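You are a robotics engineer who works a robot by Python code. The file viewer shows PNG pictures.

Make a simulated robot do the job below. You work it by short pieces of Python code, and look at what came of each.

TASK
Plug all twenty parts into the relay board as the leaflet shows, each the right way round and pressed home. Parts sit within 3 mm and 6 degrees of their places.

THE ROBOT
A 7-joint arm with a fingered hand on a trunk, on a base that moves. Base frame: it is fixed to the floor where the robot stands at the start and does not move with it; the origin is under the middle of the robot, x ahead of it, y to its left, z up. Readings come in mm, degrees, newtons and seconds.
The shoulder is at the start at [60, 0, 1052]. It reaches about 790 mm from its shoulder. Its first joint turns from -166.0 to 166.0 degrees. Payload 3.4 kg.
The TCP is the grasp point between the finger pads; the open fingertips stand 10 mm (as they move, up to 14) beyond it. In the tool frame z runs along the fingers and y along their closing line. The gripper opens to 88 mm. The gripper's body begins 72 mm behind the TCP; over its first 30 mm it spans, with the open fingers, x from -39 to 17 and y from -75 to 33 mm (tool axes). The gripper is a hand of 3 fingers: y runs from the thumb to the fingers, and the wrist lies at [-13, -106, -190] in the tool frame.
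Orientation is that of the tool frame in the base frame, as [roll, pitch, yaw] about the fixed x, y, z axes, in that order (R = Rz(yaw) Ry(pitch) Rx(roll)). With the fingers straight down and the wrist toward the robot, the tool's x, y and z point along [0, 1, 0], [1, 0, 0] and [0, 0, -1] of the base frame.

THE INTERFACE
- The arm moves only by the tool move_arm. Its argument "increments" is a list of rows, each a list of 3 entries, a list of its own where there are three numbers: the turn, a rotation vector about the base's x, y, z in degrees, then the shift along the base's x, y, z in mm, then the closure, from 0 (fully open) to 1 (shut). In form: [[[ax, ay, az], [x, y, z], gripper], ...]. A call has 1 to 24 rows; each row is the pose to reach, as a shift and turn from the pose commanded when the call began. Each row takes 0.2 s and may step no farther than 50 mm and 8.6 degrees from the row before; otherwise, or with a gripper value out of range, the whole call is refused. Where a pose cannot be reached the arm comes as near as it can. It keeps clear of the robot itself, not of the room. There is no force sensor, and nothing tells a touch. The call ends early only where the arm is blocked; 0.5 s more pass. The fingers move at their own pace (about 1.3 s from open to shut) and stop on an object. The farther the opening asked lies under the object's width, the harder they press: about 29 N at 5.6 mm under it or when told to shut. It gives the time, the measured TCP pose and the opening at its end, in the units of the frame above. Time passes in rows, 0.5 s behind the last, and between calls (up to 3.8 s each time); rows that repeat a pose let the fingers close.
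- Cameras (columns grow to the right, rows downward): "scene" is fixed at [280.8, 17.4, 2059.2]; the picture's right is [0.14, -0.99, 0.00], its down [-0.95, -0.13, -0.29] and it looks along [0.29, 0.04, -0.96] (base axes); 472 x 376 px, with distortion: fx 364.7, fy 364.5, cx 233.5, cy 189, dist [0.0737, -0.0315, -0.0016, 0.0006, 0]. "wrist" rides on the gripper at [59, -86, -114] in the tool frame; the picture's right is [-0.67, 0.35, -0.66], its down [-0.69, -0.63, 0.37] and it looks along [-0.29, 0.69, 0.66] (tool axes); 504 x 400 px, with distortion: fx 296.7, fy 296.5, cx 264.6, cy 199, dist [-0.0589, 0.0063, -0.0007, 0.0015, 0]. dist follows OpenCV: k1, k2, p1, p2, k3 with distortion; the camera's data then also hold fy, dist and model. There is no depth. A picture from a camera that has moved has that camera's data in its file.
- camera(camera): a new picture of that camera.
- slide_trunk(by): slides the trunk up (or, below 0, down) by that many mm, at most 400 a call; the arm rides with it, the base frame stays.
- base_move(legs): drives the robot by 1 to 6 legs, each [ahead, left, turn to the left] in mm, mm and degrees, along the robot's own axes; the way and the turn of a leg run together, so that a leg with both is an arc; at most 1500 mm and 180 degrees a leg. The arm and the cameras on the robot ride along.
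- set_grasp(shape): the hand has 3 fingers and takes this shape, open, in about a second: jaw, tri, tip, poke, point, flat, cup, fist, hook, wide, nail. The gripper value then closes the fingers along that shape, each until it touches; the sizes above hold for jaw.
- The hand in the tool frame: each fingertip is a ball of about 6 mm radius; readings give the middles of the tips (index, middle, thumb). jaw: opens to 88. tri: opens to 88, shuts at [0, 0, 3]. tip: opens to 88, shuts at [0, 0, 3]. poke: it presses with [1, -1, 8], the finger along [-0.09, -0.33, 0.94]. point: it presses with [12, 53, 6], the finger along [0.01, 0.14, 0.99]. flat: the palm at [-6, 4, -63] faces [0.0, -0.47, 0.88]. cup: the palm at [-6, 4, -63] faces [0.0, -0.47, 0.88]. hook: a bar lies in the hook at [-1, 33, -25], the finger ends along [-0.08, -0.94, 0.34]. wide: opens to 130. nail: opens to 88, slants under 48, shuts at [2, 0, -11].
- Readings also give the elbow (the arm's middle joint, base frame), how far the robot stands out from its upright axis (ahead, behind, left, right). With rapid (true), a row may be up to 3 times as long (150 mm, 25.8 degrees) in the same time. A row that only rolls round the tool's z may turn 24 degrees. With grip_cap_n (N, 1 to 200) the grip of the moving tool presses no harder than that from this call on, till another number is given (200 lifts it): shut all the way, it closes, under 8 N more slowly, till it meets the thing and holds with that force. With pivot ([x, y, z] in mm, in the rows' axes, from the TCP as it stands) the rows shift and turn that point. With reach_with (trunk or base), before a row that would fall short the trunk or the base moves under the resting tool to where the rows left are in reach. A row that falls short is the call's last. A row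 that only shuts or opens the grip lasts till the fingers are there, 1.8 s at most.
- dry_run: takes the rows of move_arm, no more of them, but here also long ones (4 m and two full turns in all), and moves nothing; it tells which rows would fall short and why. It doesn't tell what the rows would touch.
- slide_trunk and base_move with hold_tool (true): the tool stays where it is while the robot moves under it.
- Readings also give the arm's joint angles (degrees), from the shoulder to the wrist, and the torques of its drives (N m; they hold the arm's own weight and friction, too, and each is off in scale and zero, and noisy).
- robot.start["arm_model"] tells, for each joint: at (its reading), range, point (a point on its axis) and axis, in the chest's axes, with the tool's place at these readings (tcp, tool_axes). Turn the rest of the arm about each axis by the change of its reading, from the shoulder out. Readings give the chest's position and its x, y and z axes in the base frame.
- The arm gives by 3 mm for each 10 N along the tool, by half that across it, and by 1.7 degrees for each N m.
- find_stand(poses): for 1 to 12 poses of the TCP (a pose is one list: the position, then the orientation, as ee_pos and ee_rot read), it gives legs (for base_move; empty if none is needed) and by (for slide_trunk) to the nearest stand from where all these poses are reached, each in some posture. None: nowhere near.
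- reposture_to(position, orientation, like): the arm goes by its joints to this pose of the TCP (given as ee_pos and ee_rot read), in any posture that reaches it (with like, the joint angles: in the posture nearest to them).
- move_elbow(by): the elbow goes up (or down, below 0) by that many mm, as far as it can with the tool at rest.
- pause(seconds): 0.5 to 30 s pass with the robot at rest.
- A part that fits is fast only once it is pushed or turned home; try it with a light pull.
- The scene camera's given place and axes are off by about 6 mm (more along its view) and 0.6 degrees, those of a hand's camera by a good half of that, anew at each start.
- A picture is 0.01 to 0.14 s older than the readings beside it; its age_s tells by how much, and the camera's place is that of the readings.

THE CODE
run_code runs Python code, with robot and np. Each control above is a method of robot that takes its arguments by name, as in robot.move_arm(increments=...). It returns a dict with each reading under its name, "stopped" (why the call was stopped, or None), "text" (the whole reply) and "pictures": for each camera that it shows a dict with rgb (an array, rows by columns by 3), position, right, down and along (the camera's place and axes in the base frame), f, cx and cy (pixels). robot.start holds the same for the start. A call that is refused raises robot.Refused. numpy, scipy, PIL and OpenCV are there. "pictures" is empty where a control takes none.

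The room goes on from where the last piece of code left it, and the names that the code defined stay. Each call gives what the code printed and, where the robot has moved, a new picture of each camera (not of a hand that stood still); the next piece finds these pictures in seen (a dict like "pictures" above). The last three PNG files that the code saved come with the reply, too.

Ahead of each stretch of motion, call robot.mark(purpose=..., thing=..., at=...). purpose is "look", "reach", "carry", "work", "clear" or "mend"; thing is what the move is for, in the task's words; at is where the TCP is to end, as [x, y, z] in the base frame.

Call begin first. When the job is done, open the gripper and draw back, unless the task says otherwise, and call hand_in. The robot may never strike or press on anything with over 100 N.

Request:
begin()

```text
The code runs in /workdir/runs/start0.
time_s: 0.0
ee_pos: [300.5, -290.4, 1105.6]
ee_rot: [180.0, 0.1, 90.0]
opening: 87.6
shape: jaw
fingertips: [[4.8, 50.2, 1.9], [-8.3, 50.4, 3.5], [0.6, -49.7, 1.7]]
joint angles: [40.3, -3.0, -24.7, 102.3, 34.9, 67.3, -75.2]
joint torques: [0.14, -4.88, 0.09, -4.94, 0.4, -0.04, 0.02]
elbow: [61.9, -20.6, 1313.3]
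trunk travel left (down, up): [-525.0, 65.0]
robot x, y, heading: [-0.4, 1.1, -0.1]
stands out: [365.0, 245.0, 238.0, 348.0]
chest position: [0.4, 1.1, 1051.7]
chest axes: [[1.0, 0.0, 0.0007], [0.0, 1.0, -0.0001], [-0.0007, 0.0001, 1.0]]
at 0 s; pictures: scene, wrist
```

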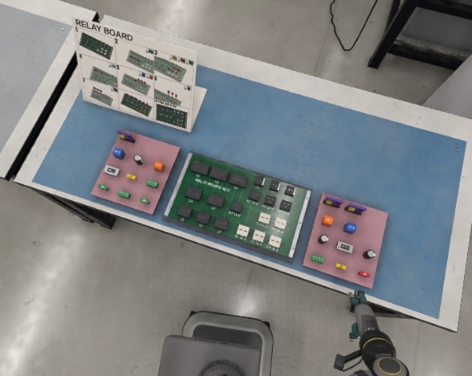

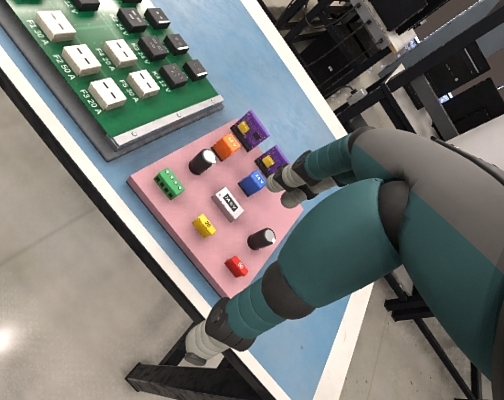

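```python
import cv2, json
from PIL import Image
s=robot.start
print(s.keys())
for k,v in s.items():
    if k not in('pictures','text'): print(k,v)
for c,p in s['pictures'].items():
    print(c,{k:v for k,v in p.items() if k!='rgb'})
def up(img,box,k,name):
    x0,y0,x1,y1=box
    a=cv2.resize(img[y0:y1,x0:x1],None,fx=k,fy=k,interpolation=cv2.INTER_CUBIC)
    Image.fromarray(a).save(name)
up(s['pictures']['scene']['rgb'],(60,0,230,150),7,'a.png')
up(s['pictures']['scene']['rgb'],(80,110,400,310),4,'b.png')
up(s['pictures']['wrist']['rgb'],(0,0,330,330),3,'c.png')
```

```text
dict_keys(['stopped', 'text', 'time_s', 'ee_pos', 'ee_rot', 'opening', 'shape', 'fingertips', 'joint angles', 'joint torques', 'elbow', 'trunk travel left (down, up)', 'robot x, y, heading', 'stands out', 'chest position', 'chest axes', 'pictures', 'arm_model'])
stopped None
time_s 0.0
ee_pos [300.5, -290.4, 1105.6]
ee_rot [180.0, 0.1, 90.0]
opening 87.6
shape jaw
fingertips [[4.8, 50.2, 1.9], [-8.3, 50.4, 3.5], [0.6, -49.7, 1.7]]
joint angles [40.3, -3.0, -24.7, 102.3, 34.9, 67.3, -75.2]
joint torques [0.14, -4.88, 0.09, -4.94, 0.4, -0.04, 0.02]
elbow [61.9, -20.6, 1313.3]
trunk travel left (down, up) [-525.0, 65.0]
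robot x, y, heading [-0.4, 1.1, -0.1]
stands out [365.0, 245.0, 238.0, 348.0]
chest position [0.4, 1.1, 1051.7]
chest axes [[1.0, 0.0, 0.0007], [0.0, 1.0, -0.0001], [-0.0007, 0.0001, 1.0]]
arm_model {'at': [40.31, -3.01, -24.7, 102.31, 34.89, 67.31, -75.19], 'range': [[-164.0, 164.0], [-84.0, 118.0], [-147.0, 147.0], [2.0, 147.0], [-164.0, 164.0], [-115.0, 115.0], [-172.0, 172.0]], 'point': [[60.6, -0.1, -153.2], [60.7, -0.1, 0.3], [57.7, 2.5, 78.3], [64.9, -22.3, 262.0], [108.5, -116.5, 279.2], [197.2, -304.9, 243.9], [239.3, -304.9, 188.0]], 'axis': [[-0.0007, 0.0001, -1.0], [0.647, 0.7625, -0.0003], [-0.0394, 0.0339, 0.9986], [0.906, 0.4228, 0.0214], [0.4203, -0.892, -0.1667], [0.7725, 0.2553, 0.5814], [0.6013, 0.0002, -0.799]], 'slides': [False, False, False, False, False, False, False], 'tcp': [303.0, -292.2, 54.1], 'tool_axes': [[0.0001, 1.0, 0.0003], [1.0, -0.0001, -0.0007], [-0.0007, 0.0003, -1.0]]}
scene {'position': array([ 280.8,   17.4, 2059.2]), 'right': array([ 0.1358, -0.9907,  0.    ]), 'down': array([-0.9467, -0.1298, -0.2947]), 'along': array([ 0.292 ,  0.04  , -0.9556]), 'f': 364.7, 'cx': 233.5, 'cy': 189.0, 'fy': 364.5, 'dist': array([ 0.0737, -0.0315, -0.0016,  0.0006,  0.    ]), 'model': 'radial', 'age_s': 0.076}
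wrist {'position': array([ 215.4, -233. , 1217.4]), 'right': array([ 0.3482, -0.6697,  0.6559]), 'down': array([-0.6297, -0.6855, -0.3656]), 'along': array([ 0.6944, -0.2857, -0.6604]), 'f': 296.7, 'cx': 264.6, 'cy': 199.0, 'fy': 296.5, 'dist': array([-0.0589,  0.0063, -0.0007,  0.0015,  0.    ]), 'model': 'radial', 'age_s': 0.04}
at 0 s; pictures: a.png, b.png, c.png
```

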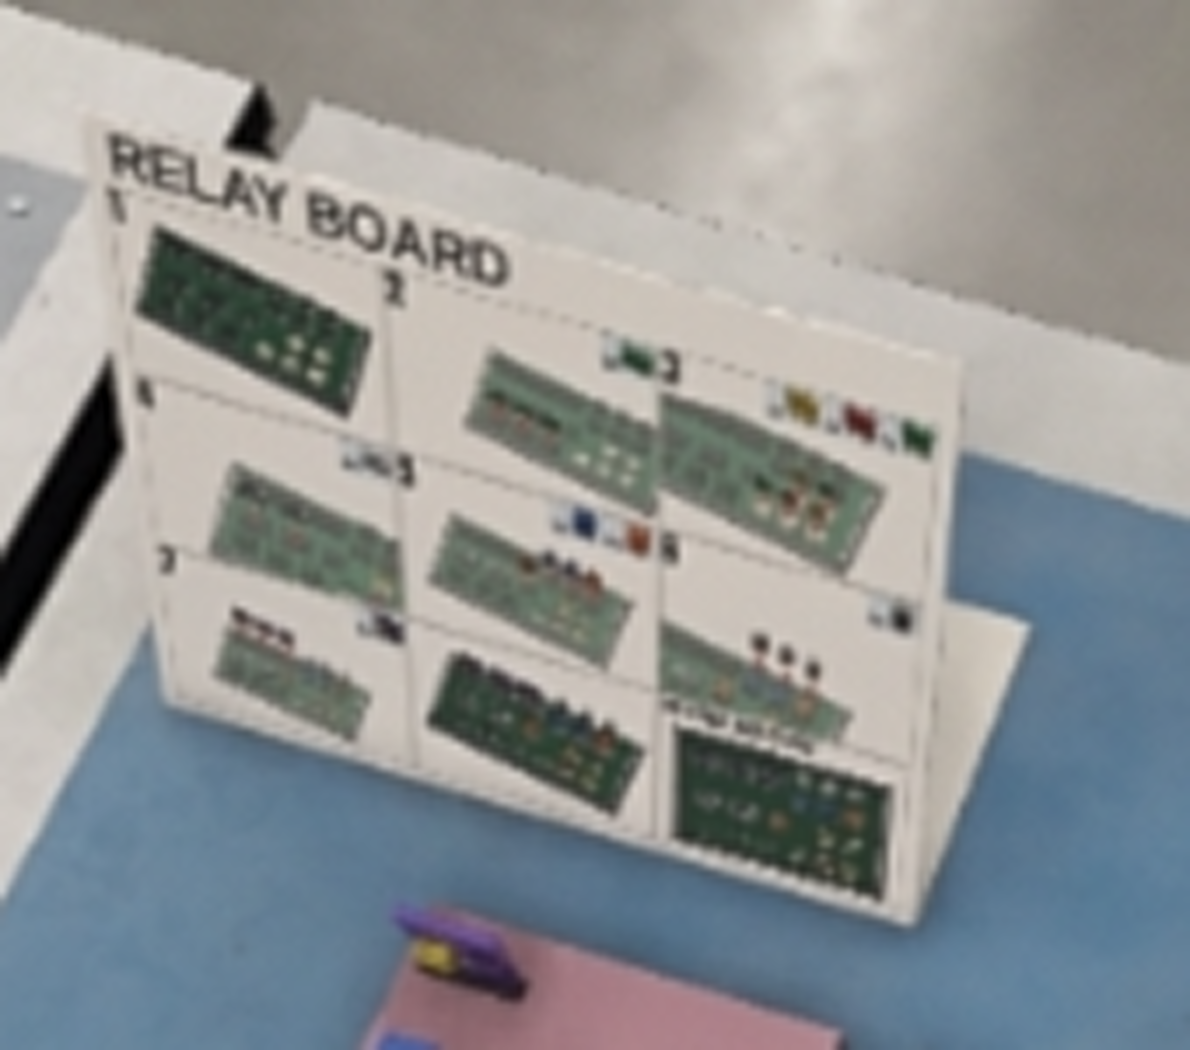

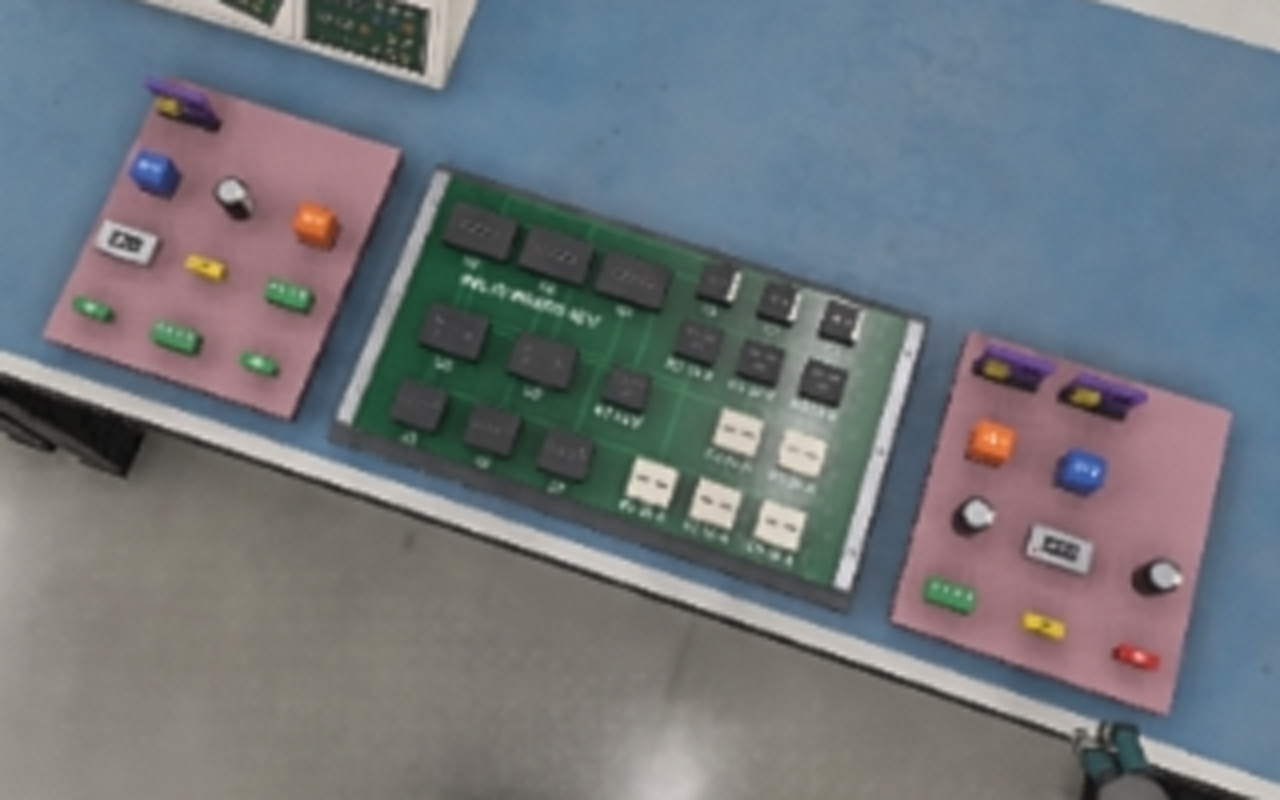

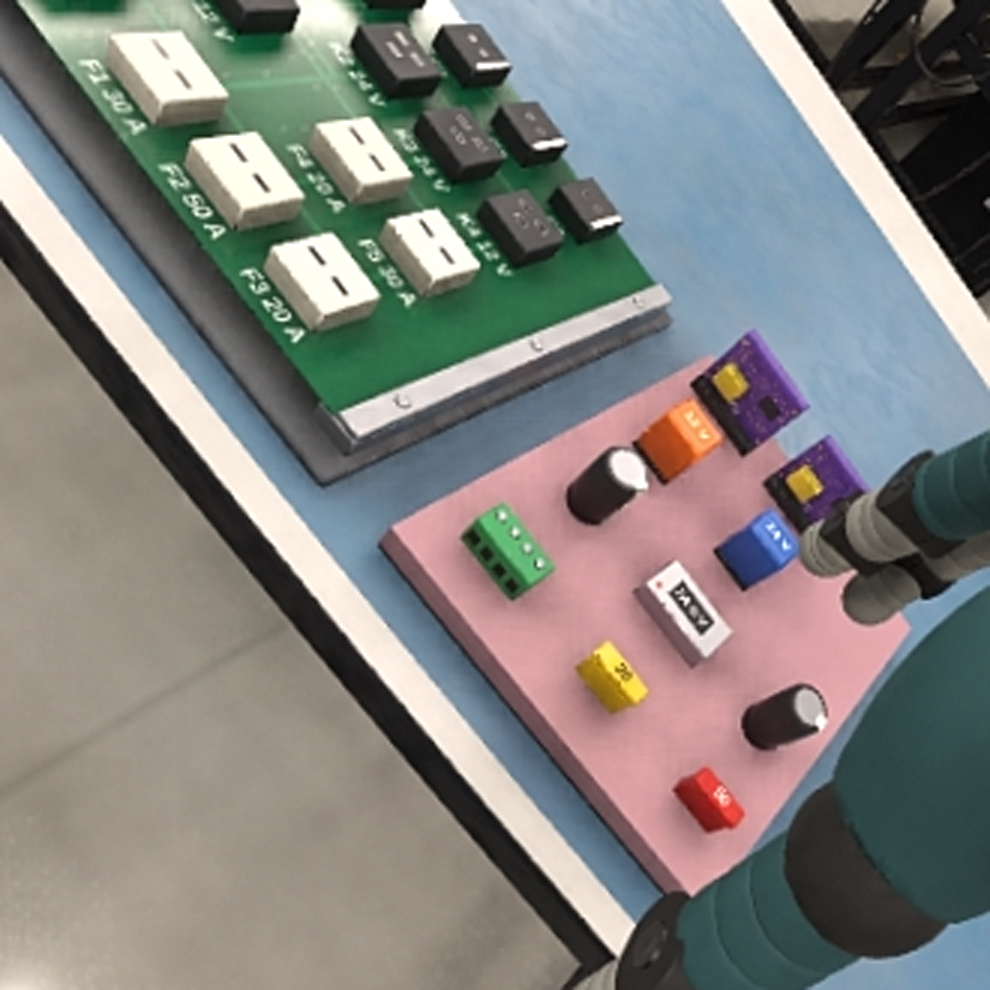

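```python
from scipy.spatial.transform import Rotation as Rot
from scipy.optimize import least_squares
import pickle
def Kd(p): return np.array([[p['f'],0,p['cx']],[0,p['fy'],p['cy']],[0,0,1.]]),np.array(p['dist'],float)
def Rc(p):
    M=np.array([p['right'],p['down'],p['along']],float).T
    u,_,vt=np.linalg.svd(M); return u@vt
def ray(p,uv):
    K,d=Kd(p)
    n=cv2.undistortPointsIter(np.array(uv,float).reshape(-1,1,2),K,d,None,None,(3,50,1e-9)).reshape(-1,2)
    v=np.c_[n,np.ones(len(n))]@Rc(p).T
    return v/np.linalg.norm(v,axis=1)[:,None]
def proj(p,P):
    K,d=Kd(p)
    Pc=(np.array(P,float).reshape(-1,3)-p['position'])@Rc(p)
    return cv2.projectPoints(Pc,np.zeros(3),np.zeros(3),K,d)[0].reshape(-1,2)
def onz(p,uv,z):
    v=ray(p,uv); o=np.array(p['position'],float)
    return o+v*((z-o[2])/v[:,2])[:,None]
def tri(obs):
    A=np.zeros((3,3));b=np.zeros(3)
    for p,uv in obs:
        v=ray(p,uv)[0];M=np.eye(3)-np.outer(v,v);A+=M;b+=M@p['position']
    X=np.linalg.solve(A,b)
    return X,[np.round(proj(p,X)[0]-uv,1) for p,uv in obs]
np.set_printoptions(suppress=True,precision=2,linewidth=150)
S0=s['pictures']['scene'];W0=s['pictures']['wrist']
def b2(u,v): return np.array([80+(u+.5)/4-.5,110+(v+.5)/4-.5])
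def c2(u,v): return np.array([(u+.5)/3-.5,(v+.5)/3-.5])
for n,a,b in [('F3',(781,524),(325,270)),('F1',(653,482),(170,66)),('F5',(802,452),(433,240)),('pad corner',(893,620),(392,527)),('red',(1137,654),(720,795)),('yel',(1044,624),(622,671)),('cap',(1163,575),(810,706)),('cap',(979,514),(628,467)),('orange',(992,437),(697,423)),('screw',(852,552),(402,401)),('screw',(908,353),(640,302)),('base corner',(850,608),(325,483))]:
    print(n,*tri([(S0,b2(*a)),(W0,c2(*b))]))
```

```text
F3 [491.34 -97.48 883.27] [array([ 2.7, -1.5]), array([-8.3, -2.3])]
F1 [513.32   9.9  880.17] [array([ 2.5, -1.9]), array([-9.4, -2.5])]
F5 [ 551.32 -108.94  885.46] [array([ 2.9, -1.2]), array([-7.2, -2.6])]
pad corner [ 428.39 -195.63  869.32] [array([ 3., -1.]), array([-8.2, -2.2])]
red [ 418.06 -371.77  910.53] [array([2.6, 0.9]), array([-4.2, -4.2])]
yel [ 433.48 -304.75  904.25] [array([3.1, 0.3]), array([-5.9, -3.8])]
cap [ 478.26 -384.9   925.2 ] [array([2.7, 0.9]), array([-3.9, -3.9])]
cap [ 511.37 -248.29  914.31] [array([ 3. , -0.2]), array([-6. , -3.2])]
orange [ 575.97 -257.99  908.28] [array([ 3.6, -0.1]), array([-6.1, -3.7])]
screw [ 477.52 -158.11  872.99] [array([ 2.9, -1.1]), array([-7.8, -2.3])]
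screw [ 647.35 -190.9   878.77] [array([ 3.3, -0.6]), array([-5.7, -3. ])]
base corner [ 436.06 -162.63  846.86] [array([ 2.4, -1.2]), array([-7.3, -1.5])]
at 0 s; pictures: none, as the robot has not moved
```

```python
def a2(u,v): return np.array([60+(u+.5)/7-.5,(v+.5)/7-.5])
print('leaflet bottom',onz(S0,[a2(168,706),a2(915,925),a2(1030,627)],850))
for z in (1000,1030,1060,1090): print(z,onz(S0,[a2(84,115),a2(963,358)],z))
print('board',onz(S0,[b2(440,170),b2(925,322),b2(850,592),b2(338,420)],870))
print('lpad',onz(S0,[b2(170,78),b2(402,150),b2(290,416),b2(45,336)],870))
print('rpad',onz(S0,[b2(972,333),b2(1232,412),b2(1168,712),b2(893,620)],870))
print('table',onz(S0,[[30,182],[457,331],[471,114],[100,16]],850))
r=robot.camera(camera='scene'); print(r['text'])
```

```text
leaflet bottom [[ 913.68  662.78  850.  ]
 [ 844.83  253.26  850.  ]
 [1026.23  221.38  850.  ]]
1000 [[1147.86  701.5  1000.  ]
 [1074.75  251.02 1000.  ]]
1030 [[1123.3   682.12 1030.  ]
 [1052.26  244.4  1030.  ]]
1060 [[1098.75  662.75 1060.  ]
 [1029.78  237.79 1060.  ]]
1090 [[1074.19  643.37 1090.  ]
 [1007.29  231.17 1090.  ]]
board [[ 757.63  238.43  870.  ]
 [ 675.81 -193.75  870.  ]
 [ 440.9  -150.75  870.  ]
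 [ 524.13  284.06  870.  ]]
lpad [[811.29 490.68 870.  ]
 [771.76 274.77 870.  ]
 [522.13 324.14 870.  ]
 [562.5  540.63 870.  ]]
rpad [[ 671.42 -233.61  870.  ]
 [ 631.98 -448.48  870.  ]
 [ 383.94 -401.89  870.  ]
 [ 423.71 -186.46  870.  ]]
table [[ 579.82  762.18  850.  ]
 [ 296.11 -661.53  850.  ]
 [1045.19 -739.84  850.  ]
 [1288.11  689.22  850.  ]]
taken
at 0 s; pictures: none, as the robot has not moved
```

```python
AM=s['arm_model']
def fk(q):
    T=np.eye(4);pts=[]
    for i in range(7):
        a=np.array(AM['axis'][i]);a=a/np.linalg.norm(a);p=np.array(AM['point'][i])
        pts.append((T@np.r_[p,1])[:3])
        R=Rot.from_rotvec(a*np.radians(q[i]-AM['at'][i])).as_matrix()
        M=np.eye(4);M[:3,:3]=R;M[:3,3]=p-R@p;T=T@M
    return (T@np.r_[AM['tcp'],1])[:3],T[:3,:3]@np.array(AM['tool_axes']).T,pts
lo=np.array(AM['range'])[:,0];hi=np.array(AM['range'])[:,1]
def ik(P,R,q0):
    def f(q):
        p,Rr,_=fk(q); return np.r_[p-P,Rot.from_matrix(Rr@R.T).as_rotvec()*200,0.003*(q-q0)]
    r=least_squares(f,np.clip(q0,lo+.1,hi-.1),bounds=(lo,hi)); return r.x,np.linalg.norm(r.fun[:6])
def Rz(a): return Rot.from_euler('z',a,degrees=True).as_matrix()
RD=np.array([[0,1,0],[1,0,0],[0,0,-1.]]).T
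parts0={'cardL':(182,100,905),'blueL':(152,168,905),'capL':(230,191,910),'orangeL':(314,220,905),'dcL':(127,241,890),'yelL':(205,266,895),'termL1':(289,293,895),'greenL1':(92,307,895),'termL2':(175,336,895),'greenL2':(259,362,895),
'cardR1':(1015,360,910),'cardR2':(1105,388,910),'orangeR':(992,437,905),'blueR':(1082,468,905),'capR1':(979,514,910),'dcR':(1061,547,890),'capR2':(1163,575,910),'termR':(950,593,895),'yelR':(1044,624,895),'redR':(1137,654,895),
'M1':(480,230,900),'C3':(841,319,900),'J1':(420,404,900),'F3':(781,524,900),'J3':(566,454,900)}
P0={k:onz(S0,b2(*v[:2]),v[2])[0] for k,v in parts0.items()}
for k,v in P0.items(): print(k,v)
for stand in [(190,162,-10.7,1052),(190,162,-10.7,1090),(200,185,-10.7,1090)]:
    print(stand)
    B=Rz(stand[2]);o=np.array([stand[0],stand[1],stand[3]])
    for k in ['cardL','dcL','cardR2','capR2','redR','J3','C3']:
        for dz in (0,60):
            q,e=ik(B.T@(P0[k]+[0,0,dz]-o),B.T@Rz(-10.7)@RD,np.array([0,20,0,70,0,60,0.]))
            print('  ',k,dz,q.round(0),round(e,1))
print(robot.find_stand(poses=[list(P0[k]+[0,0,10])+[180,0,79.3] for k in ['cardL','dcL','cardR2','capR2','redR','J3','C3']]))
```

```text
cardL [776.78 462.12 905.  ]
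blueL [711.39 473.33 905.  ]
capL [698.21 402.41 910.  ]
orangeL [684.09 329.09 905.  ]
dcL [648.82 484.98 890.  ]
yelL [634.4  413.83 895.  ]
termL1 [620.59 339.71 895.  ]
greenL1 [586.29 497.89 895.  ]
termL2 [571.   424.89 895.  ]
greenL2 [558.46 352.03 895.  ]
cardR1 [ 640.06 -260.95  910.  ]
cardR2 [ 626.36 -333.27  910.  ]
orangeR [ 574.82 -247.59  905.  ]
blueR [ 559.38 -319.31  905.  ]
capR1 [ 510.18 -239.98  910.  ]
dcR [ 496.87 -309.86  890.  ]
capR2 [ 482.54 -382.24  910.  ]
termR [ 447.73 -224.64  895.  ]
yelR [ 434.2  -297.97  895.  ]
redR [ 421.63 -369.1   895.  ]
M1 [696.23 190.1  900.  ]
C3 [ 659.07 -119.59  900.  ]
J1 [540.11 213.89 900.  ]
F3 [482.48 -87.78 900.  ]
J3 [515.15  89.88 900.  ]
(190, 162, -10.7, 1052)
   cardL 0 [-57.  54. -17.  60. -20.  44.  61.] 0.0
   cardL 60 [-54.  49. -13.  56. -22.  52.  58.] 0.0
   dcL 0 [-72.  37. -15.  91. -37.  40.  88.] 0.0
   dcL 60 [-62.  30.  -3.  88. -42.  49.  85.] 0.0
   cardR2 0 [ 56.  60.  15.  48.  19.  51. -61.] 0.0
   cardR2 60 [ 55.  57.  13.  42.  20.  59. -57.] 0.0
   capR2 0 [ 73.  57.  15.  53.  25.  58. -77.] 0.0
   capR2 60 [ 71.  54.  12.  47.  26.  65. -73.] 0.0
   redR 0 [ 80.  51.  14.  66.  30.  56. -88.] 0.0
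   redR 60 [ 77.  46.   9.  62.  32.  63. -84.] 0.0
   J3 0 [ 89. -42.  73. 147.  81.  46. -72.] 41.6
   J3 60 [ 82. -57.  57. 147.  75.  62. -65.] 26.3
   C3 0 [ 57.  30.  32. 105.  14.  17. -45.] 0.0
   C3 60 [ 37.  20.   8. 102.  32.  29. -55.] 0.0
(190, 162, -10.7, 1090)
   cardL 0 [-59.  58. -20.  61. -18.  40.  63.] 0.0
   cardL 60 [-56.  52. -15.  59. -21.  47.  60.] 0.0
   dcL 0 [-83.  45. -30.  91. -23.  32.  82.] 0.0
   dcL 60 [-67.  34.  -9.  90. -40.  43.  87.] 0.0
   cardR2 0 [ 58.  63.  17.  49.  18.  46. -63.] 0.0
   cardR2 60 [ 56.  58.  14.  46.  20.  53. -59.] 0.0
   capR2 0 [ 74.  61.  17.  54.  24.  54. -80.] 0.0
   capR2 60 [ 72.  55.  14.  51.  26.  60. -76.] 0.0
   redR 0 [ 82.  56.  17.  66.  28.  51. -89.] 0.0
   redR 60 [ 79.  49.  12.  65.  31.  58. -87.] 0.0
   J3 0 [-79.  17. -89. 147.  81.  22. -81.] 45.7
   J3 60 [ 86. -49.  67. 147.  79.  54. -69.] 37.1
   C3 0 [ 61.  37.  36. 106.  -1.  11. -36.] 0.0
   C3 60 [ 49.  25.  23. 105.  25.  22. -53.] 0.0
(200, 185, -10.7, 1090)
   cardL 0 [-60.  53. -23.  71. -17.  35.  63.] 0.0
   cardL 60 [-56.  46. -16.  69. -23.  42.  61.] 0.0
   dcL 0 [-88.  43. -37.  99. -19.  28.  79.] 0.0
   dcL 60 [-63.  30.  -5.  98. -46.  42.  91.] 0.0
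   cardR2 0 [ 57.  70.  16.  37.  18.  53. -63.] 0.0
   cardR2 60 [ 56.  66.  14.  32.  18.  60. -59.] 0.0
   capR2 0 [ 73.  68.  16.  39.  22.  61. -78.] 0.0
   capR2 60 [ 72.  64.  15.  35.  22.  67. -74.] 0.0
   redR 0 [ 82.  62.  17.  55.  25.  56. -88.] 0.0
   redR 60 [ 80.  56.  13.  54.  28.  63. -84.] 0.0
   J3 0 [-69.  19. -88. 147.  84.  29. -91.] 45.6
   J3 60 [ 94. -48.  67. 147.  81.  58. -77.] 37.3
   C3 0 [ 64.  39.  37. 103.   1.  14. -41.] 0.0
   C3 60 [ 52.  27.  21. 102.  27.  24. -57.] 0.0
{'stopped': None, 'text': 'legs: [[375.0, 75.0, 0.0]]\nby: -200.0', 'legs': [[375.0, 75.0, 0.0]], 'by': -200.0, 'pictures': {}}
at 0 s; pictures: scene, wrist
```

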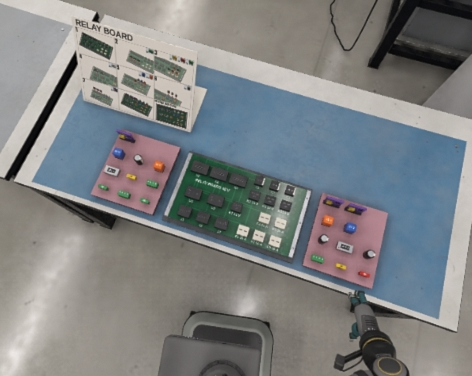

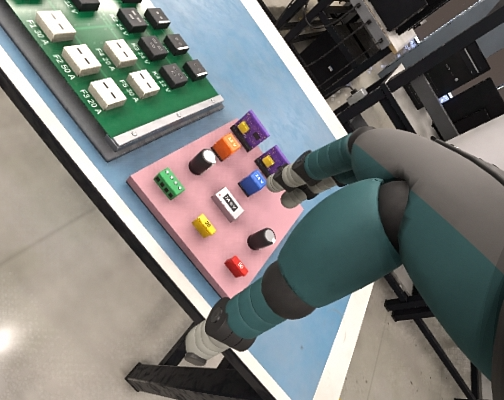

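```python
for q4 in (2,10,20,30,40,50,120,130,140,147):
    p,R,pts=fk([0,0,0,q4,0,0,0]); print(q4,np.linalg.norm(pts[5]-pts[1]).round(),np.linalg.norm(p+R@[-13,-106,-190]-pts[1]).round())
p,R,pts=fk(AM['at']); print([ (R.T@(x-p)).round() for x in pts])
C0=np.array([600,44,0.]);U=Rz(-10.7)@[0,-1,0];V=Rz(-10.7)@[1,0,0]
P0['F1']=onz(S0,b2(653,482),900)[0];P0['J2']=onz(S0,b2(492,430),900)[0]
for k,v in P0.items(): print(k,round((v-C0)@U),round((v-C0)@V))
for v0 in (-440,-460,-480,-500):
  for u0 in (-40,-10,20):
    for h in (950,1000,1052,1110):
        sh=C0+U*u0+V*(v0+60)+[0,0,h]
        D={(k,dz):np.linalg.norm(P+[0,0,dz]+Rz(-10.7)@RD@[-13,-106,-190]-sh) for k,P in P0.items() for dz in(0,50)}
        a=min(D,key=D.get);b=sorted(D,key=D.get)[::-1]
        print(v0,u0,h,a,round(D[a]),[(x,round(D[x])) for x in b[:5] ])
```

```text
2 572.0 572.0
10 575.0 575.0
20 574.0 574.0
30 570.0 569.0
40 560.0 560.0
50 547.0 547.0
120 348.0 348.0
130 307.0 307.0
140 264.0 264.0
147 233.0 233.0
[array([ 292., -242.,  208.]), array([ 292., -242.,   54.]), array([ 295., -245.,  -24.]), array([ 270., -238., -208.]), array([ 176., -195., -225.]), array([ -13., -106., -190.]), array([ -13.,  -64., -134.])]
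cardL -444 96
blueL -443 30
capL -370 30
orangeL -296 30
dcL -442 -34
yelL -370 -35
termL1 -294 -35
greenL1 -443 -98
termL2 -369 -99
greenL2 -295 -98
cardR1 292 96
cardR2 366 96
orangeR 291 29
blueR 365 28
capR1 296 -36
dcR 367 -36
capR2 441 -36
termR 292 -100
yelR 367 -99
redR 439 -99
M1 -161 67
C3 150 88
J1 -156 -90
F3 151 -91
J3 -29 -92
F1 44 -91
J2 -93 -92
-440 -40 950 ('J3', 0) 231 [(('cardR2', 50), 594), (('capR2', 50), 583), (('cardR2', 0), 579), (('cardL', 50), 572), (('capR2', 0), 568)]
-440 -40 1000 ('J3', 0) 205 [(('cardR2', 50), 579), (('capR2', 50), 568), (('cardR2', 0), 568), (('cardL', 50), 557), (('capR2', 0), 557)]
-440 -40 1052 ('J3', 0) 188 [(('cardR2', 50), 567), (('cardR2', 0), 561), (('capR2', 50), 557), (('capR2', 0), 550), (('cardL', 50), 546)]
-440 -40 1110 ('J3', 0) 185 [(('cardR2', 50), 560), (('cardR2', 0), 559), (('capR2', 50), 549), (('capR2', 0), 548), (('cardL', 50), 539)]
-440 -10 950 ('J3', 0) 230 [(('cardL', 50), 593), (('cardL', 0), 579), (('cardR2', 50), 573), (('capR2', 50), 558), (('cardR2', 0), 557)]
-440 -10 1000 ('J3', 0) 203 [(('cardL', 50), 579), (('cardL', 0), 568), (('cardR2', 50), 557), (('cardR2', 0), 546), (('capR2', 50), 542)]
-440 -10 1052 ('J3', 0) 186 [(('cardL', 50), 568), (('cardL', 0), 562), (('cardR2', 50), 546), (('cardR2', 0), 539), (('capR2', 50), 530)]
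-440 -10 1110 ('J3', 0) 183 [(('cardL', 50), 561), (('cardL', 0), 560), (('cardR2', 50), 538), (('cardR2', 0), 537), (('capR2', 50), 523)]
-440 20 950 ('J3', 0) 233 [(('cardL', 50), 615), (('cardL', 0), 601), (('blueL', 50), 577), (('blueL', 0), 562), (('cardR2', 50), 553)]
-440 20 1000 ('J3', 0) 206 [(('cardL', 50), 601), (('cardL', 0), 591), (('blueL', 50), 562), (('blueL', 0), 551), (('cardR2', 50), 537)]
-440 20 1052 ('J3', 0) 190 [(('cardL', 50), 591), (('cardL', 0), 585), (('blueL', 50), 550), (('blueL', 0), 544), (('cardR2', 50), 525)]
-440 20 1110 ('J3', 0) 187 [(('cardL', 50), 584), (('cardL', 0), 583), (('blueL', 50), 544), (('blueL', 0), 543), (('cardR2', 50), 517)]
-460 -40 950 ('J3', 0) 247 [(('cardR2', 50), 606), (('capR2', 50), 592), (('cardR2', 0), 592), (('cardL', 50), 585), (('capR2', 0), 577)]
-460 -40 1000 ('J3', 0) 223 [(('cardR2', 50), 592), (('cardR2', 0), 581), (('capR2', 50), 577), (('cardL', 50), 571), (('capR2', 0), 566)]
-460 -40 1052 ('J3', 0) 207 [(('cardR2', 50), 581), (('cardR2', 0), 574), (('capR2', 50), 565), (('cardL', 50), 560), (('capR2', 0), 559)]
-460 -40 1110 ('J3', 0) 204 [(('cardR2', 50), 574), (('cardR2', 0), 572), (('capR2', 50), 558), (('capR2', 0), 557), (('cardL', 50), 553)]
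-460 -10 950 ('J3', 0) 246 [(('cardL', 50), 606), (('cardL', 0), 592), (('cardR2', 50), 586), (('cardR2', 0), 571), (('capR2', 50), 567)]
-460 -10 1000 ('J3', 0) 221 [(('cardL', 50), 592), (('cardL', 0), 582), (('cardR2', 50), 571), (('cardR2', 0), 560), (('capR2', 50), 551)]
-460 -10 1052 ('J3', 0) 206 [(('cardL', 50), 581), (('cardL', 0), 575), (('cardR2', 50), 559), (('cardR2', 0), 553), (('capR2', 50), 539)]
-460 -10 1110 ('J3', 0) 203 [(('cardL', 50), 575), (('cardL', 0), 574), (('cardR2', 50), 552), (('cardR2', 0), 551), (('capR2', 50), 532)]
-460 20 950 ('J3', 0) 249 [(('cardL', 50), 627), (('cardL', 0), 613), (('blueL', 50), 587), (('blueL', 0), 573), (('cardR2', 50), 566)]
-460 20 1000 ('J3', 0) 224 [(('cardL', 50), 613), (('cardL', 0), 604), (('blueL', 50), 573), (('blueL', 0), 562), (('cardR2', 50), 551)]
-460 20 1052 ('J3', 0) 209 [(('cardL', 50), 603), (('cardL', 0), 598), (('blueL', 50), 562), (('blueL', 0), 556), (('cardR2', 50), 539)]
-460 20 1110 ('J3', 0) 206 [(('cardL', 50), 597), (('cardL', 0), 596), (('blueL', 50), 555), (('blueL', 0), 554), (('cardR2', 50), 531)]
-480 -40 950 ('J3', 0) 264 [(('cardR2', 50), 619), (('cardR2', 0), 605), (('capR2', 50), 601), (('cardL', 50), 599), (('capR2', 0), 586)]
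-480 -40 1000 ('J3', 0) 241 [(('cardR2', 50), 605), (('cardR2', 0), 595), (('capR2', 50), 586), (('cardL', 50), 585), (('capR2', 0), 575)]
-480 -40 1052 ('J3', 0) 227 [(('cardR2', 50), 594), (('cardR2', 0), 588), (('capR2', 50), 575), (('cardL', 50), 574), (('capR2', 0), 568)]
-480 -40 1110 ('J3', 0) 224 [(('cardR2', 50), 587), (('cardR2', 0), 586), (('capR2', 50), 568), (('cardL', 50), 567), (('cardL', 0), 567)]
-480 -10 950 ('J3', 0) 263 [(('cardL', 50), 619), (('cardL', 0), 605), (('cardR2', 50), 599), (('cardR2', 0), 585), (('blueL', 50), 576)]
-480 -10 1000 ('J3', 0) 240 [(('cardL', 50), 605), (('cardL', 0), 595), (('cardR2', 50), 585), (('cardR2', 0), 574), (('blueL', 50), 561)]
-480 -10 1052 ('J3', 0) 225 [(('cardL', 50), 595), (('cardL', 0), 589), (('cardR2', 50), 573), (('cardR2', 0), 567), (('blueL', 50), 550)]
-480 -10 1110 ('J3', 0) 223 [(('cardL', 50), 589), (('cardL', 0), 588), (('cardR2', 50), 566), (('cardR2', 0), 565), (('blueL', 50), 544)]
-480 20 950 ('J3', 0) 265 [(('cardL', 50), 640), (('cardL', 0), 626), (('blueL', 50), 599), (('blueL', 0), 584), (('cardR2', 50), 580)]
-480 20 1000 ('J3', 0) 242 [(('cardL', 50), 626), (('cardL', 0), 617), (('blueL', 50), 584), (('blueL', 0), 574), (('cardR2', 50), 565)]
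-480 20 1052 ('J3', 0) 228 [(('cardL', 50), 616), (('cardL', 0), 611), (('blueL', 50), 573), (('blueL', 0), 568), (('cardR2', 50), 554)]
-480 20 1110 ('J3', 0) 226 [(('cardL', 50), 610), (('cardL', 0), 610), (('blueL', 50), 567), (('blueL', 0), 566), (('cardR2', 50), 546)]
-500 -40 950 ('J3', 0) 281 [(('cardR2', 50), 633), (('cardR2', 0), 619), (('cardL', 50), 613), (('capR2', 50), 610), (('cardL', 0), 599)]
-500 -40 1000 ('J3', 0) 259 [(('cardR2', 50), 619), (('cardR2', 0), 608), (('cardL', 50), 599), (('capR2', 50), 596), (('cardL', 0), 589)]
-500 -40 1052 ('J3', 0) 246 [(('cardR2', 50), 608), (('cardR2', 0), 602), (('cardL', 50), 588), (('capR2', 50), 585), (('cardL', 0), 583)]
-500 -40 1110 ('J3', 0) 244 [(('cardR2', 50), 602), (('cardR2', 0), 600), (('cardL', 50), 582), (('cardL', 0), 581), (('capR2', 50), 578)]
-500 -10 950 ('J3', 0) 280 [(('cardL', 50), 632), (('cardL', 0), 619), (('cardR2', 50), 613), (('cardR2', 0), 599), (('blueL', 50), 589)]
-500 -10 1000 ('J3', 0) 258 [(('cardL', 50), 619), (('cardL', 0), 609), (('cardR2', 50), 599), (('cardR2', 0), 588), (('blueL', 50), 574)]
-500 -10 1052 ('J3', 0) 245 [(('cardL', 50), 609), (('cardL', 0), 603), (('cardR2', 50), 588), (('cardR2', 0), 582), (('blueL', 50), 563)]
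-500 -10 1110 ('J3', 0) 243 [(('cardL', 50), 603), (('cardL', 0), 602), (('cardR2', 50), 581), (('cardR2', 0), 580), (('blueL', 50), 556)]
-500 20 950 ('J3', 0) 282 [(('cardL', 50), 653), (('cardL', 0), 640), (('blueL', 50), 610), (('blueL', 0), 596), (('cardR2', 50), 595)]
-500 20 1000 ('J3', 0) 261 [(('cardL', 50), 640), (('cardL', 0), 630), (('blueL', 50), 596), (('blueL', 0), 586), (('cardR2', 50), 580)]
-500 20 1052 ('J3', 0) 248 [(('cardL', 50), 630), (('cardL', 0), 624), (('blueL', 50), 586), (('blueL', 0), 580), (('cardR2', 50), 569)]
-500 20 1110 ('J3', 0) 246 [(('cardL', 50), 624), (('cardL', 0), 623), (('blueL', 50), 579), (('blueL', 0), 578), (('cardR2', 50), 561)]
at 0 s; pictures: none, as the robot has not moved
```

```python
DB=[]
ST={'r':s}
def Rof(r): return Rot.from_euler('xyz',r['ee_rot'],degrees=True).as_matrix()
def rec(r,tag):
    ST['r']=r
    pics=r.get('pictures') or {}
    w=pics.get('wrist')
    if w is None: w=robot.camera(camera='wrist')['pictures']['wrist']
    sc=pics.get('scene')
    DB.append(dict(tag=tag,w=w,s=sc,p=np.array(r['ee_pos'],float),R=Rof(r),open=r['opening'],tips=np.array(r['fingertips']),q=r['joint angles'],tq=r['joint torques'],t=r['time_s']))
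    print(len(DB)-1,tag,'t',r['time_s'],'pos',r['ee_pos'],'rot',r['ee_rot'],'open',r['opening'],'q',r['joint angles'],'stopped',r['stopped'])
    return r
rec(s,'start')
robot.mark(purpose='look',thing='leaflet',at=[342,-194,1105])
r=robot.base_move(legs=[[87,156,-10.6]]); print(r['text']); rec(r,'standA')
```

```text
0 start t 0.0 pos [300.5, -290.4, 1105.6] rot [180.0, 0.1, 90.0] open 87.6 q [40.3, -3.0, -24.7, 102.3, 34.9, 67.3, -75.2] stopped None
time_s: 1.7
ee_pos: [345.6, -198.3, 1106.1]
ee_rot: [179.9, 0.1, 79.5]
opening: 87.7
shape: jaw
fingertips: [[4.8, 50.2, 1.9], [-8.3, 50.4, 3.5], [0.6, -49.7, 1.7]]
joint angles: [40.3, -3.1, -24.7, 102.4, 34.9, 67.2, -75.2]
joint torques: [0.17, -5.11, 0.19, -4.94, 0.42, -0.03, 0.03]
elbow: [161.2, 109.9, 1312.3]
trunk travel left (down, up): [-525.0, 65.0]
robot x, y, heading: [102.1, 144.5, -10.7]
stands out: [366.0, 273.0, 269.0, 347.0]
chest position: [102.5, 143.6, 1051.4]
chest axes: [[0.9828, -0.1846, 0.0007], [0.1846, 0.9828, -0.0003], [-0.0006, 0.0005, 1.0]]
1 standA t 1.7 pos [345.6, -198.3, 1106.1] rot [179.9, 0.1, 79.5] open 87.7 q [40.3, -3.1, -24.7, 102.4, 34.9, 67.2, -75.2] stopped None
at 2 s; pictures: scene, wrist
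```

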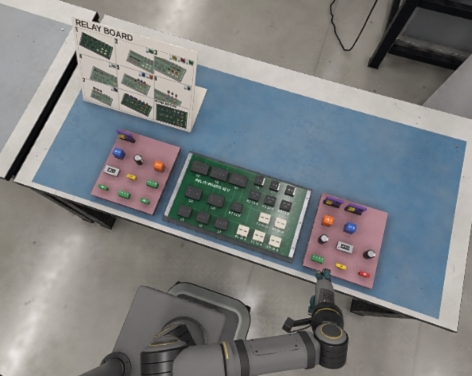

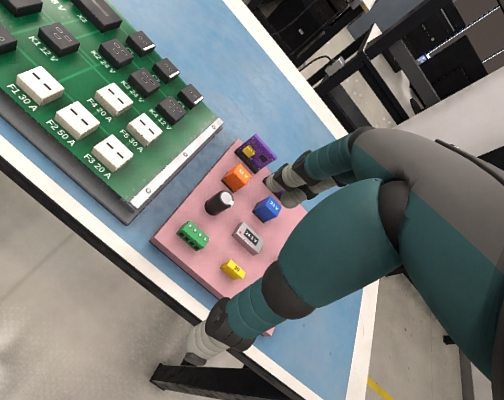

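```python
d=DB[0]
CAMp=d['R'].T@(d['w']['position']-d['p']); CAMR=d['R'].T@Rc(d['w'])
print(CAMp,CAMR.T)
d=DB[1]; print(d['R'].T@(d['w']['position']-d['p']),(d['R'].T@Rc(d['w'])).T)
def camat(p,R,cp=None,cR=None):
    cp=CAMp if cp is None else cp; cR=CAMR if cR is None else cR
    c={k:v for k,v in W0.items() if k!='rgb'}
    M=R@cR; c.update(position=p+R@cp,right=M[:,0],down=M[:,1],along=M[:,2]); return c
mask=np.zeros((400,504),np.uint8)
cv2.fillPoly(mask,[np.array([(183,345),(215,300),(262,275),(285,215),(266,185),(345,135),(400,128),(504,165),(504,400),(440,400),(395,265),(300,318),(245,350),(195,368)])],1)
mm=mask.copy(); mm[0,:]=mm[-1,:]=mm[:,0]=mm[:,-1]=1
DT=cv2.distanceTransform(1-mm,cv2.DIST_L2,3)-cv2.distanceTransform(mm,cv2.DIST_L2,3)
from scipy.ndimage import map_coordinates
def freeness(uv):
    c=np.clip(uv,[0,0],[503,399]); return map_coordinates(DT,[c[:,1],c[:,0]],order=1)-np.linalg.norm(uv-c,axis=1)
LA=np.array([914,663,850.]);LB=np.array([845,253,850.]);LU=np.array([146,-30,260.])
LN=np.cross(LB-LA,LU);LN/=np.linalg.norm(LN);print(LN)
def leaf(a0,a1,b0,b1): return np.array([LA+(LB-LA)*a+LU*b for a in np.linspace(a0,a1,5) for b in np.linspace(b0,b1,5)])
SH=np.array([102.5,143.6,1051.4])+Rz(-10.7)@[60,0,0]
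R0=Rz(-10.7)@RD
from scipy.optimize import minimize
def bestview(G,x0):
    def f(x):
        p=x[:3];R=Rot.from_rotvec(np.radians(x[3:])).as_matrix()@R0;c=camat(p,R)
        uv=proj(c,G);fr=freeness(uv)
        g=uv.reshape(5,5,2);res=min(np.linalg.norm(np.diff(g,axis=0),axis=2).min()/np.linalg.norm(G[5]-G[0]),np.linalg.norm(np.diff(g,axis=1),axis=2).min()/np.linalg.norm(G[1]-G[0]))
        w=np.linalg.norm(p+R@[-13,-106,-190]-SH)
        cl=min((p+R@t-LA)@LN for t in ([0,55,8],[0,-55,8]))
        return -res*100+np.maximum(0,5-fr).sum()+max(0,w-560)*3+max(0,55-cl)*3+max(0,975-p[2])*3+0.004*(x[3:]**2).sum(),res,w,cl,fr.min()
    r=minimize(lambda x:f(x)[0],x0,method='Nelder-Mead',options=dict(maxfev=4000,adaptive=True,initial_simplex=np.vstack([x0,x0+np.diag([40,40,40,15,15,15])])))
    print(r.x.round(),np.round(f(r.x),2)); return r.x
x1=bestview(leaf(0,1,0,.9),np.array([700,350,1050,0,-15,0.]))
x2=bestview(leaf(.33,1,0,.9),x1)
x3=bestview(leaf(.4,1,0,.4),x1)
x4=bestview(leaf(0,.6,0,.7),x1)
```

```text
[  57.2  -85.1 -111.9] [[-0.67  0.35 -0.65]
 [-0.68 -0.63  0.37]
 [-0.28  0.69  0.66]]
[  59.6   -87.06 -113.66] [[-0.67  0.35 -0.65]
 [-0.68 -0.63  0.36]
 [-0.29  0.69  0.66]]
[-0.86  0.14  0.5 ]
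[ 612.  328. 1060.   27.  -21.   -7.] [-58.14   0.63 341.41 270.24   5.  ]
[ 708.  282. 1026.   27.  -23.   -6.] [-76.34   0.82 396.24 165.78   5.  ]
[ 827.  292. 1017.  -11.  -12.   24.] [-112.57    1.16  558.76   61.35    4.86]
[798. 441. 975.  34. -15. -14.] [-92.08   0.99 540.89  81.37   5.  ]
at 2 s; pictures: none, as the robot has not moved
```

```python
CAMp=np.array([59,-86,-114.])
CMD={'p':np.array(DB[1]['p']),'R':R0.copy(),'g':0.0}
CMD['R']=Rz(-10.55)@RD
def TB(u,v,z): return C0+U*u+V*v+[0,0,z]
def plan(pts,R1=None,g1=None,vmax=45,v0=14,v1=8,acc=14,rad=40,rspan=(0,1),gspan=(0,1),hold=0):
    p0=CMD['p'];Rs=CMD['R'];g0=CMD['g']
    R1=Rs if R1 is None else R1; g1=g0 if g1 is None else g1
    P=[p0]+[np.array(x,float) for x in pts]
    rads=rad if hasattr(rad,'__len__') else [rad]*len(P)
    D=[P[0]]
    for i in range(1,len(P)-1):
        a,b,c=P[i-1],P[i],P[i+1];la=np.linalg.norm(b-a);lc=np.linalg.norm(c-b)
        ra=min(rads[i-1],la*(1 if i==1 else .5));rc=min(rads[i-1],lc*(1 if i==len(P)-2 else .5))
        A=b+(a-b)/la*ra;B=b+(c-b)/lc*rc
        D+=[(1-t)**2*A+2*t*(1-t)*b+t*t*B for t in np.linspace(0,1,15)]
    D.append(P[-1]);D=np.array(D)
    sl=np.r_[0,np.cumsum(np.linalg.norm(np.diff(D,axis=0),axis=1))];L=sl[-1]
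    rv=Rot.from_matrix(R1@Rs.T).as_rotvec(degrees=True);ang=np.linalg.norm(rv)
    if L>1e-6:
        ss=np.linspace(0,L,400);vv=np.minimum(vmax,np.minimum(np.sqrt(v0**2+2*acc*ss),np.sqrt(v1**2+2*acc*(L-ss))))
        tt=np.r_[0,np.cumsum(np.diff(ss)/vv[1:])];n=max(1,int(np.ceil(tt[-1])))
    else: ss=np.array([0,0.]);tt=np.array([0,1.]);n=1
    while True:
        f=np.arange(1,n+1)/n;sk=np.interp(f*tt[-1],tt,ss)
        fr=np.clip((f-rspan[0])/(rspan[1]-rspan[0]),0,1);fr=.5*fr+.5*(3*fr**2-2*fr**3)
        if np.max(np.diff(np.r_[0,fr]))*ang<8.3:break
        n+=1
    fg=np.clip((f-gspan[0])/(gspan[1]-gspan[0]),0,1)
    rows=[[list(map(float,rv*fr[k])),[float(np.interp(sk[k],sl,D[:,j])-p0[j]) for j in range(3)],float(g0+(g1-g0)*fg[k])] for k in range(n)]
    return rows+[rows[-1]]*hold
def run(rows,tag,**kw):
    r=robot.move_arm(increments=rows,**kw)
    CMD['p']=CMD['p']+rows[-1][1];CMD['R']=Rot.from_rotvec(rows[-1][0],degrees=True).as_matrix()@CMD['R'];CMD['g']=rows[-1][2]
    rec(r,tag);d=DB[-1];d['cp']=CMD['p'].copy();d['cR']=CMD['R'].copy();d['g']=CMD['g']
    d['wp']=d['w']['position']-Rc(d['w'])@CAMR.T@CAMp
    print('   rows',len(rows),'meas-cmd',d['p']-CMD['p'],'cam-cmd',d['wp']-CMD['p'],'rot',Rot.from_matrix(d['R']@CMD['R'].T).as_rotvec(degrees=True),'tq',r['joint torques'])
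    if r['stopped']: print(r['text'])
    return r
def go(pts,R1=None,g1=None,tag='',kw={},**k): return run(plan(pts,R1,g1,**k),tag,**kw)
RL=Rot.from_rotvec(x1[3:],degrees=True).as_matrix()@R0
robot.mark(purpose='look',thing='relay board and leaflet',at=[float(a) for a in x1[:3]])
print(robot.dry_run(increments=plan([TB(150,-110,1020)],R0))['text'])
r=go([TB(150,-110,1020)],R0,tag='boardR'); print(r['text'])
```

```text
every row is in reach
fingertips at the last pose, as now bent (base frame): [[513.0, -88.0, 1018.0], [511.0, -102.0, 1017.0], [415.0, -75.0, 1019.0]]
2 boardR t 4.4 pos [464.2, -85.0, 1018.8] rot [179.9, 0.1, 79.5] open 87.7 q [28.0, -8.8, -7.8, 124.8, 33.3, 37.5, -58.0] stopped None
   rows 7 meas-cmd [ 0.14 -2.03 -1.2 ] cam-cmd [-0.92 -1.43 -1.88] rot [-0.12 -0.08  0.2 ] tq [-0.03, -3.93, 0.12, -5.19, 0.3, -0.21, 0.02]
time_s: 4.4
ee_pos: [464.2, -85.0, 1018.8]
ee_rot: [179.9, 0.1, 79.5]
opening: 87.7
shape: jaw
fingertips: [[4.8, 50.2, 1.9], [-8.3, 50.4, 3.5], [0.6, -49.7, 1.7]]
joint angles: [28.0, -8.8, -7.8, 124.8, 33.3, 37.5, -58.0]
joint torques: [-0.03, -3.93, 0.12, -5.19, 0.3, -0.21, 0.02]
elbow: [154.6, 129.8, 1313.6]
joints allow a turn about the tool's z of: [180.0, -150.0]
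trunk travel left (down, up): [-525.0, 65.0]
robot x, y, heading: [102.0, 144.5, -10.7]
stands out: [462.0, 273.0, 269.0, 274.0]
chest position: [102.5, 143.5, 1051.4]
chest axes: [[0.9829, -0.1843, 0.0006], [0.1843, 0.9829, -0.0003], [-0.0005, 0.0004, 1.0]]
at 4 s; pictures: scene, wrist
```

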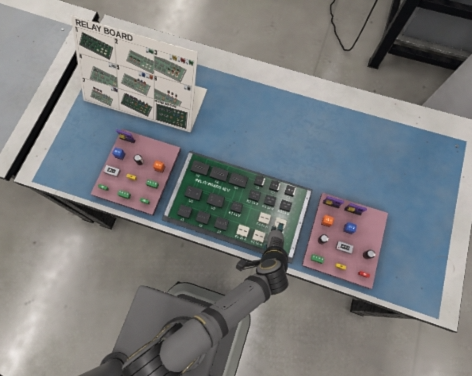

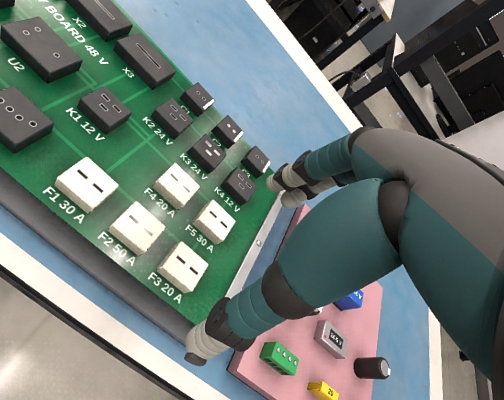

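```python
up(DB[2]['w']['rgb'],(0,0,320,320),4,'a.png')
r=go([TB(-70,-90,1010)],R0,tag='boardL')
up(DB[3]['w']['rgb'],(0,0,320,320),4,'b.png')
```

```text
3 boardL t 6.3 pos [522.9, 127.9, 1010.5] rot [179.9, 0.2, 79.4] open 87.7 q [30.5, -19.4, 36.4, 132.6, 14.3, 26.8, -2.5] stopped None
   rows 7 meas-cmd [-1.66 -1.59  0.5 ] cam-cmd [-1.76 -2.76 -0.59] rot [-0.22 -0.06  0.1 ] tq [-0.26, -1.64, -1.33, -4.9, 0.15, -0.45, -0.02]
at 6 s; pictures: scene, wrist, a.png, b.png
```

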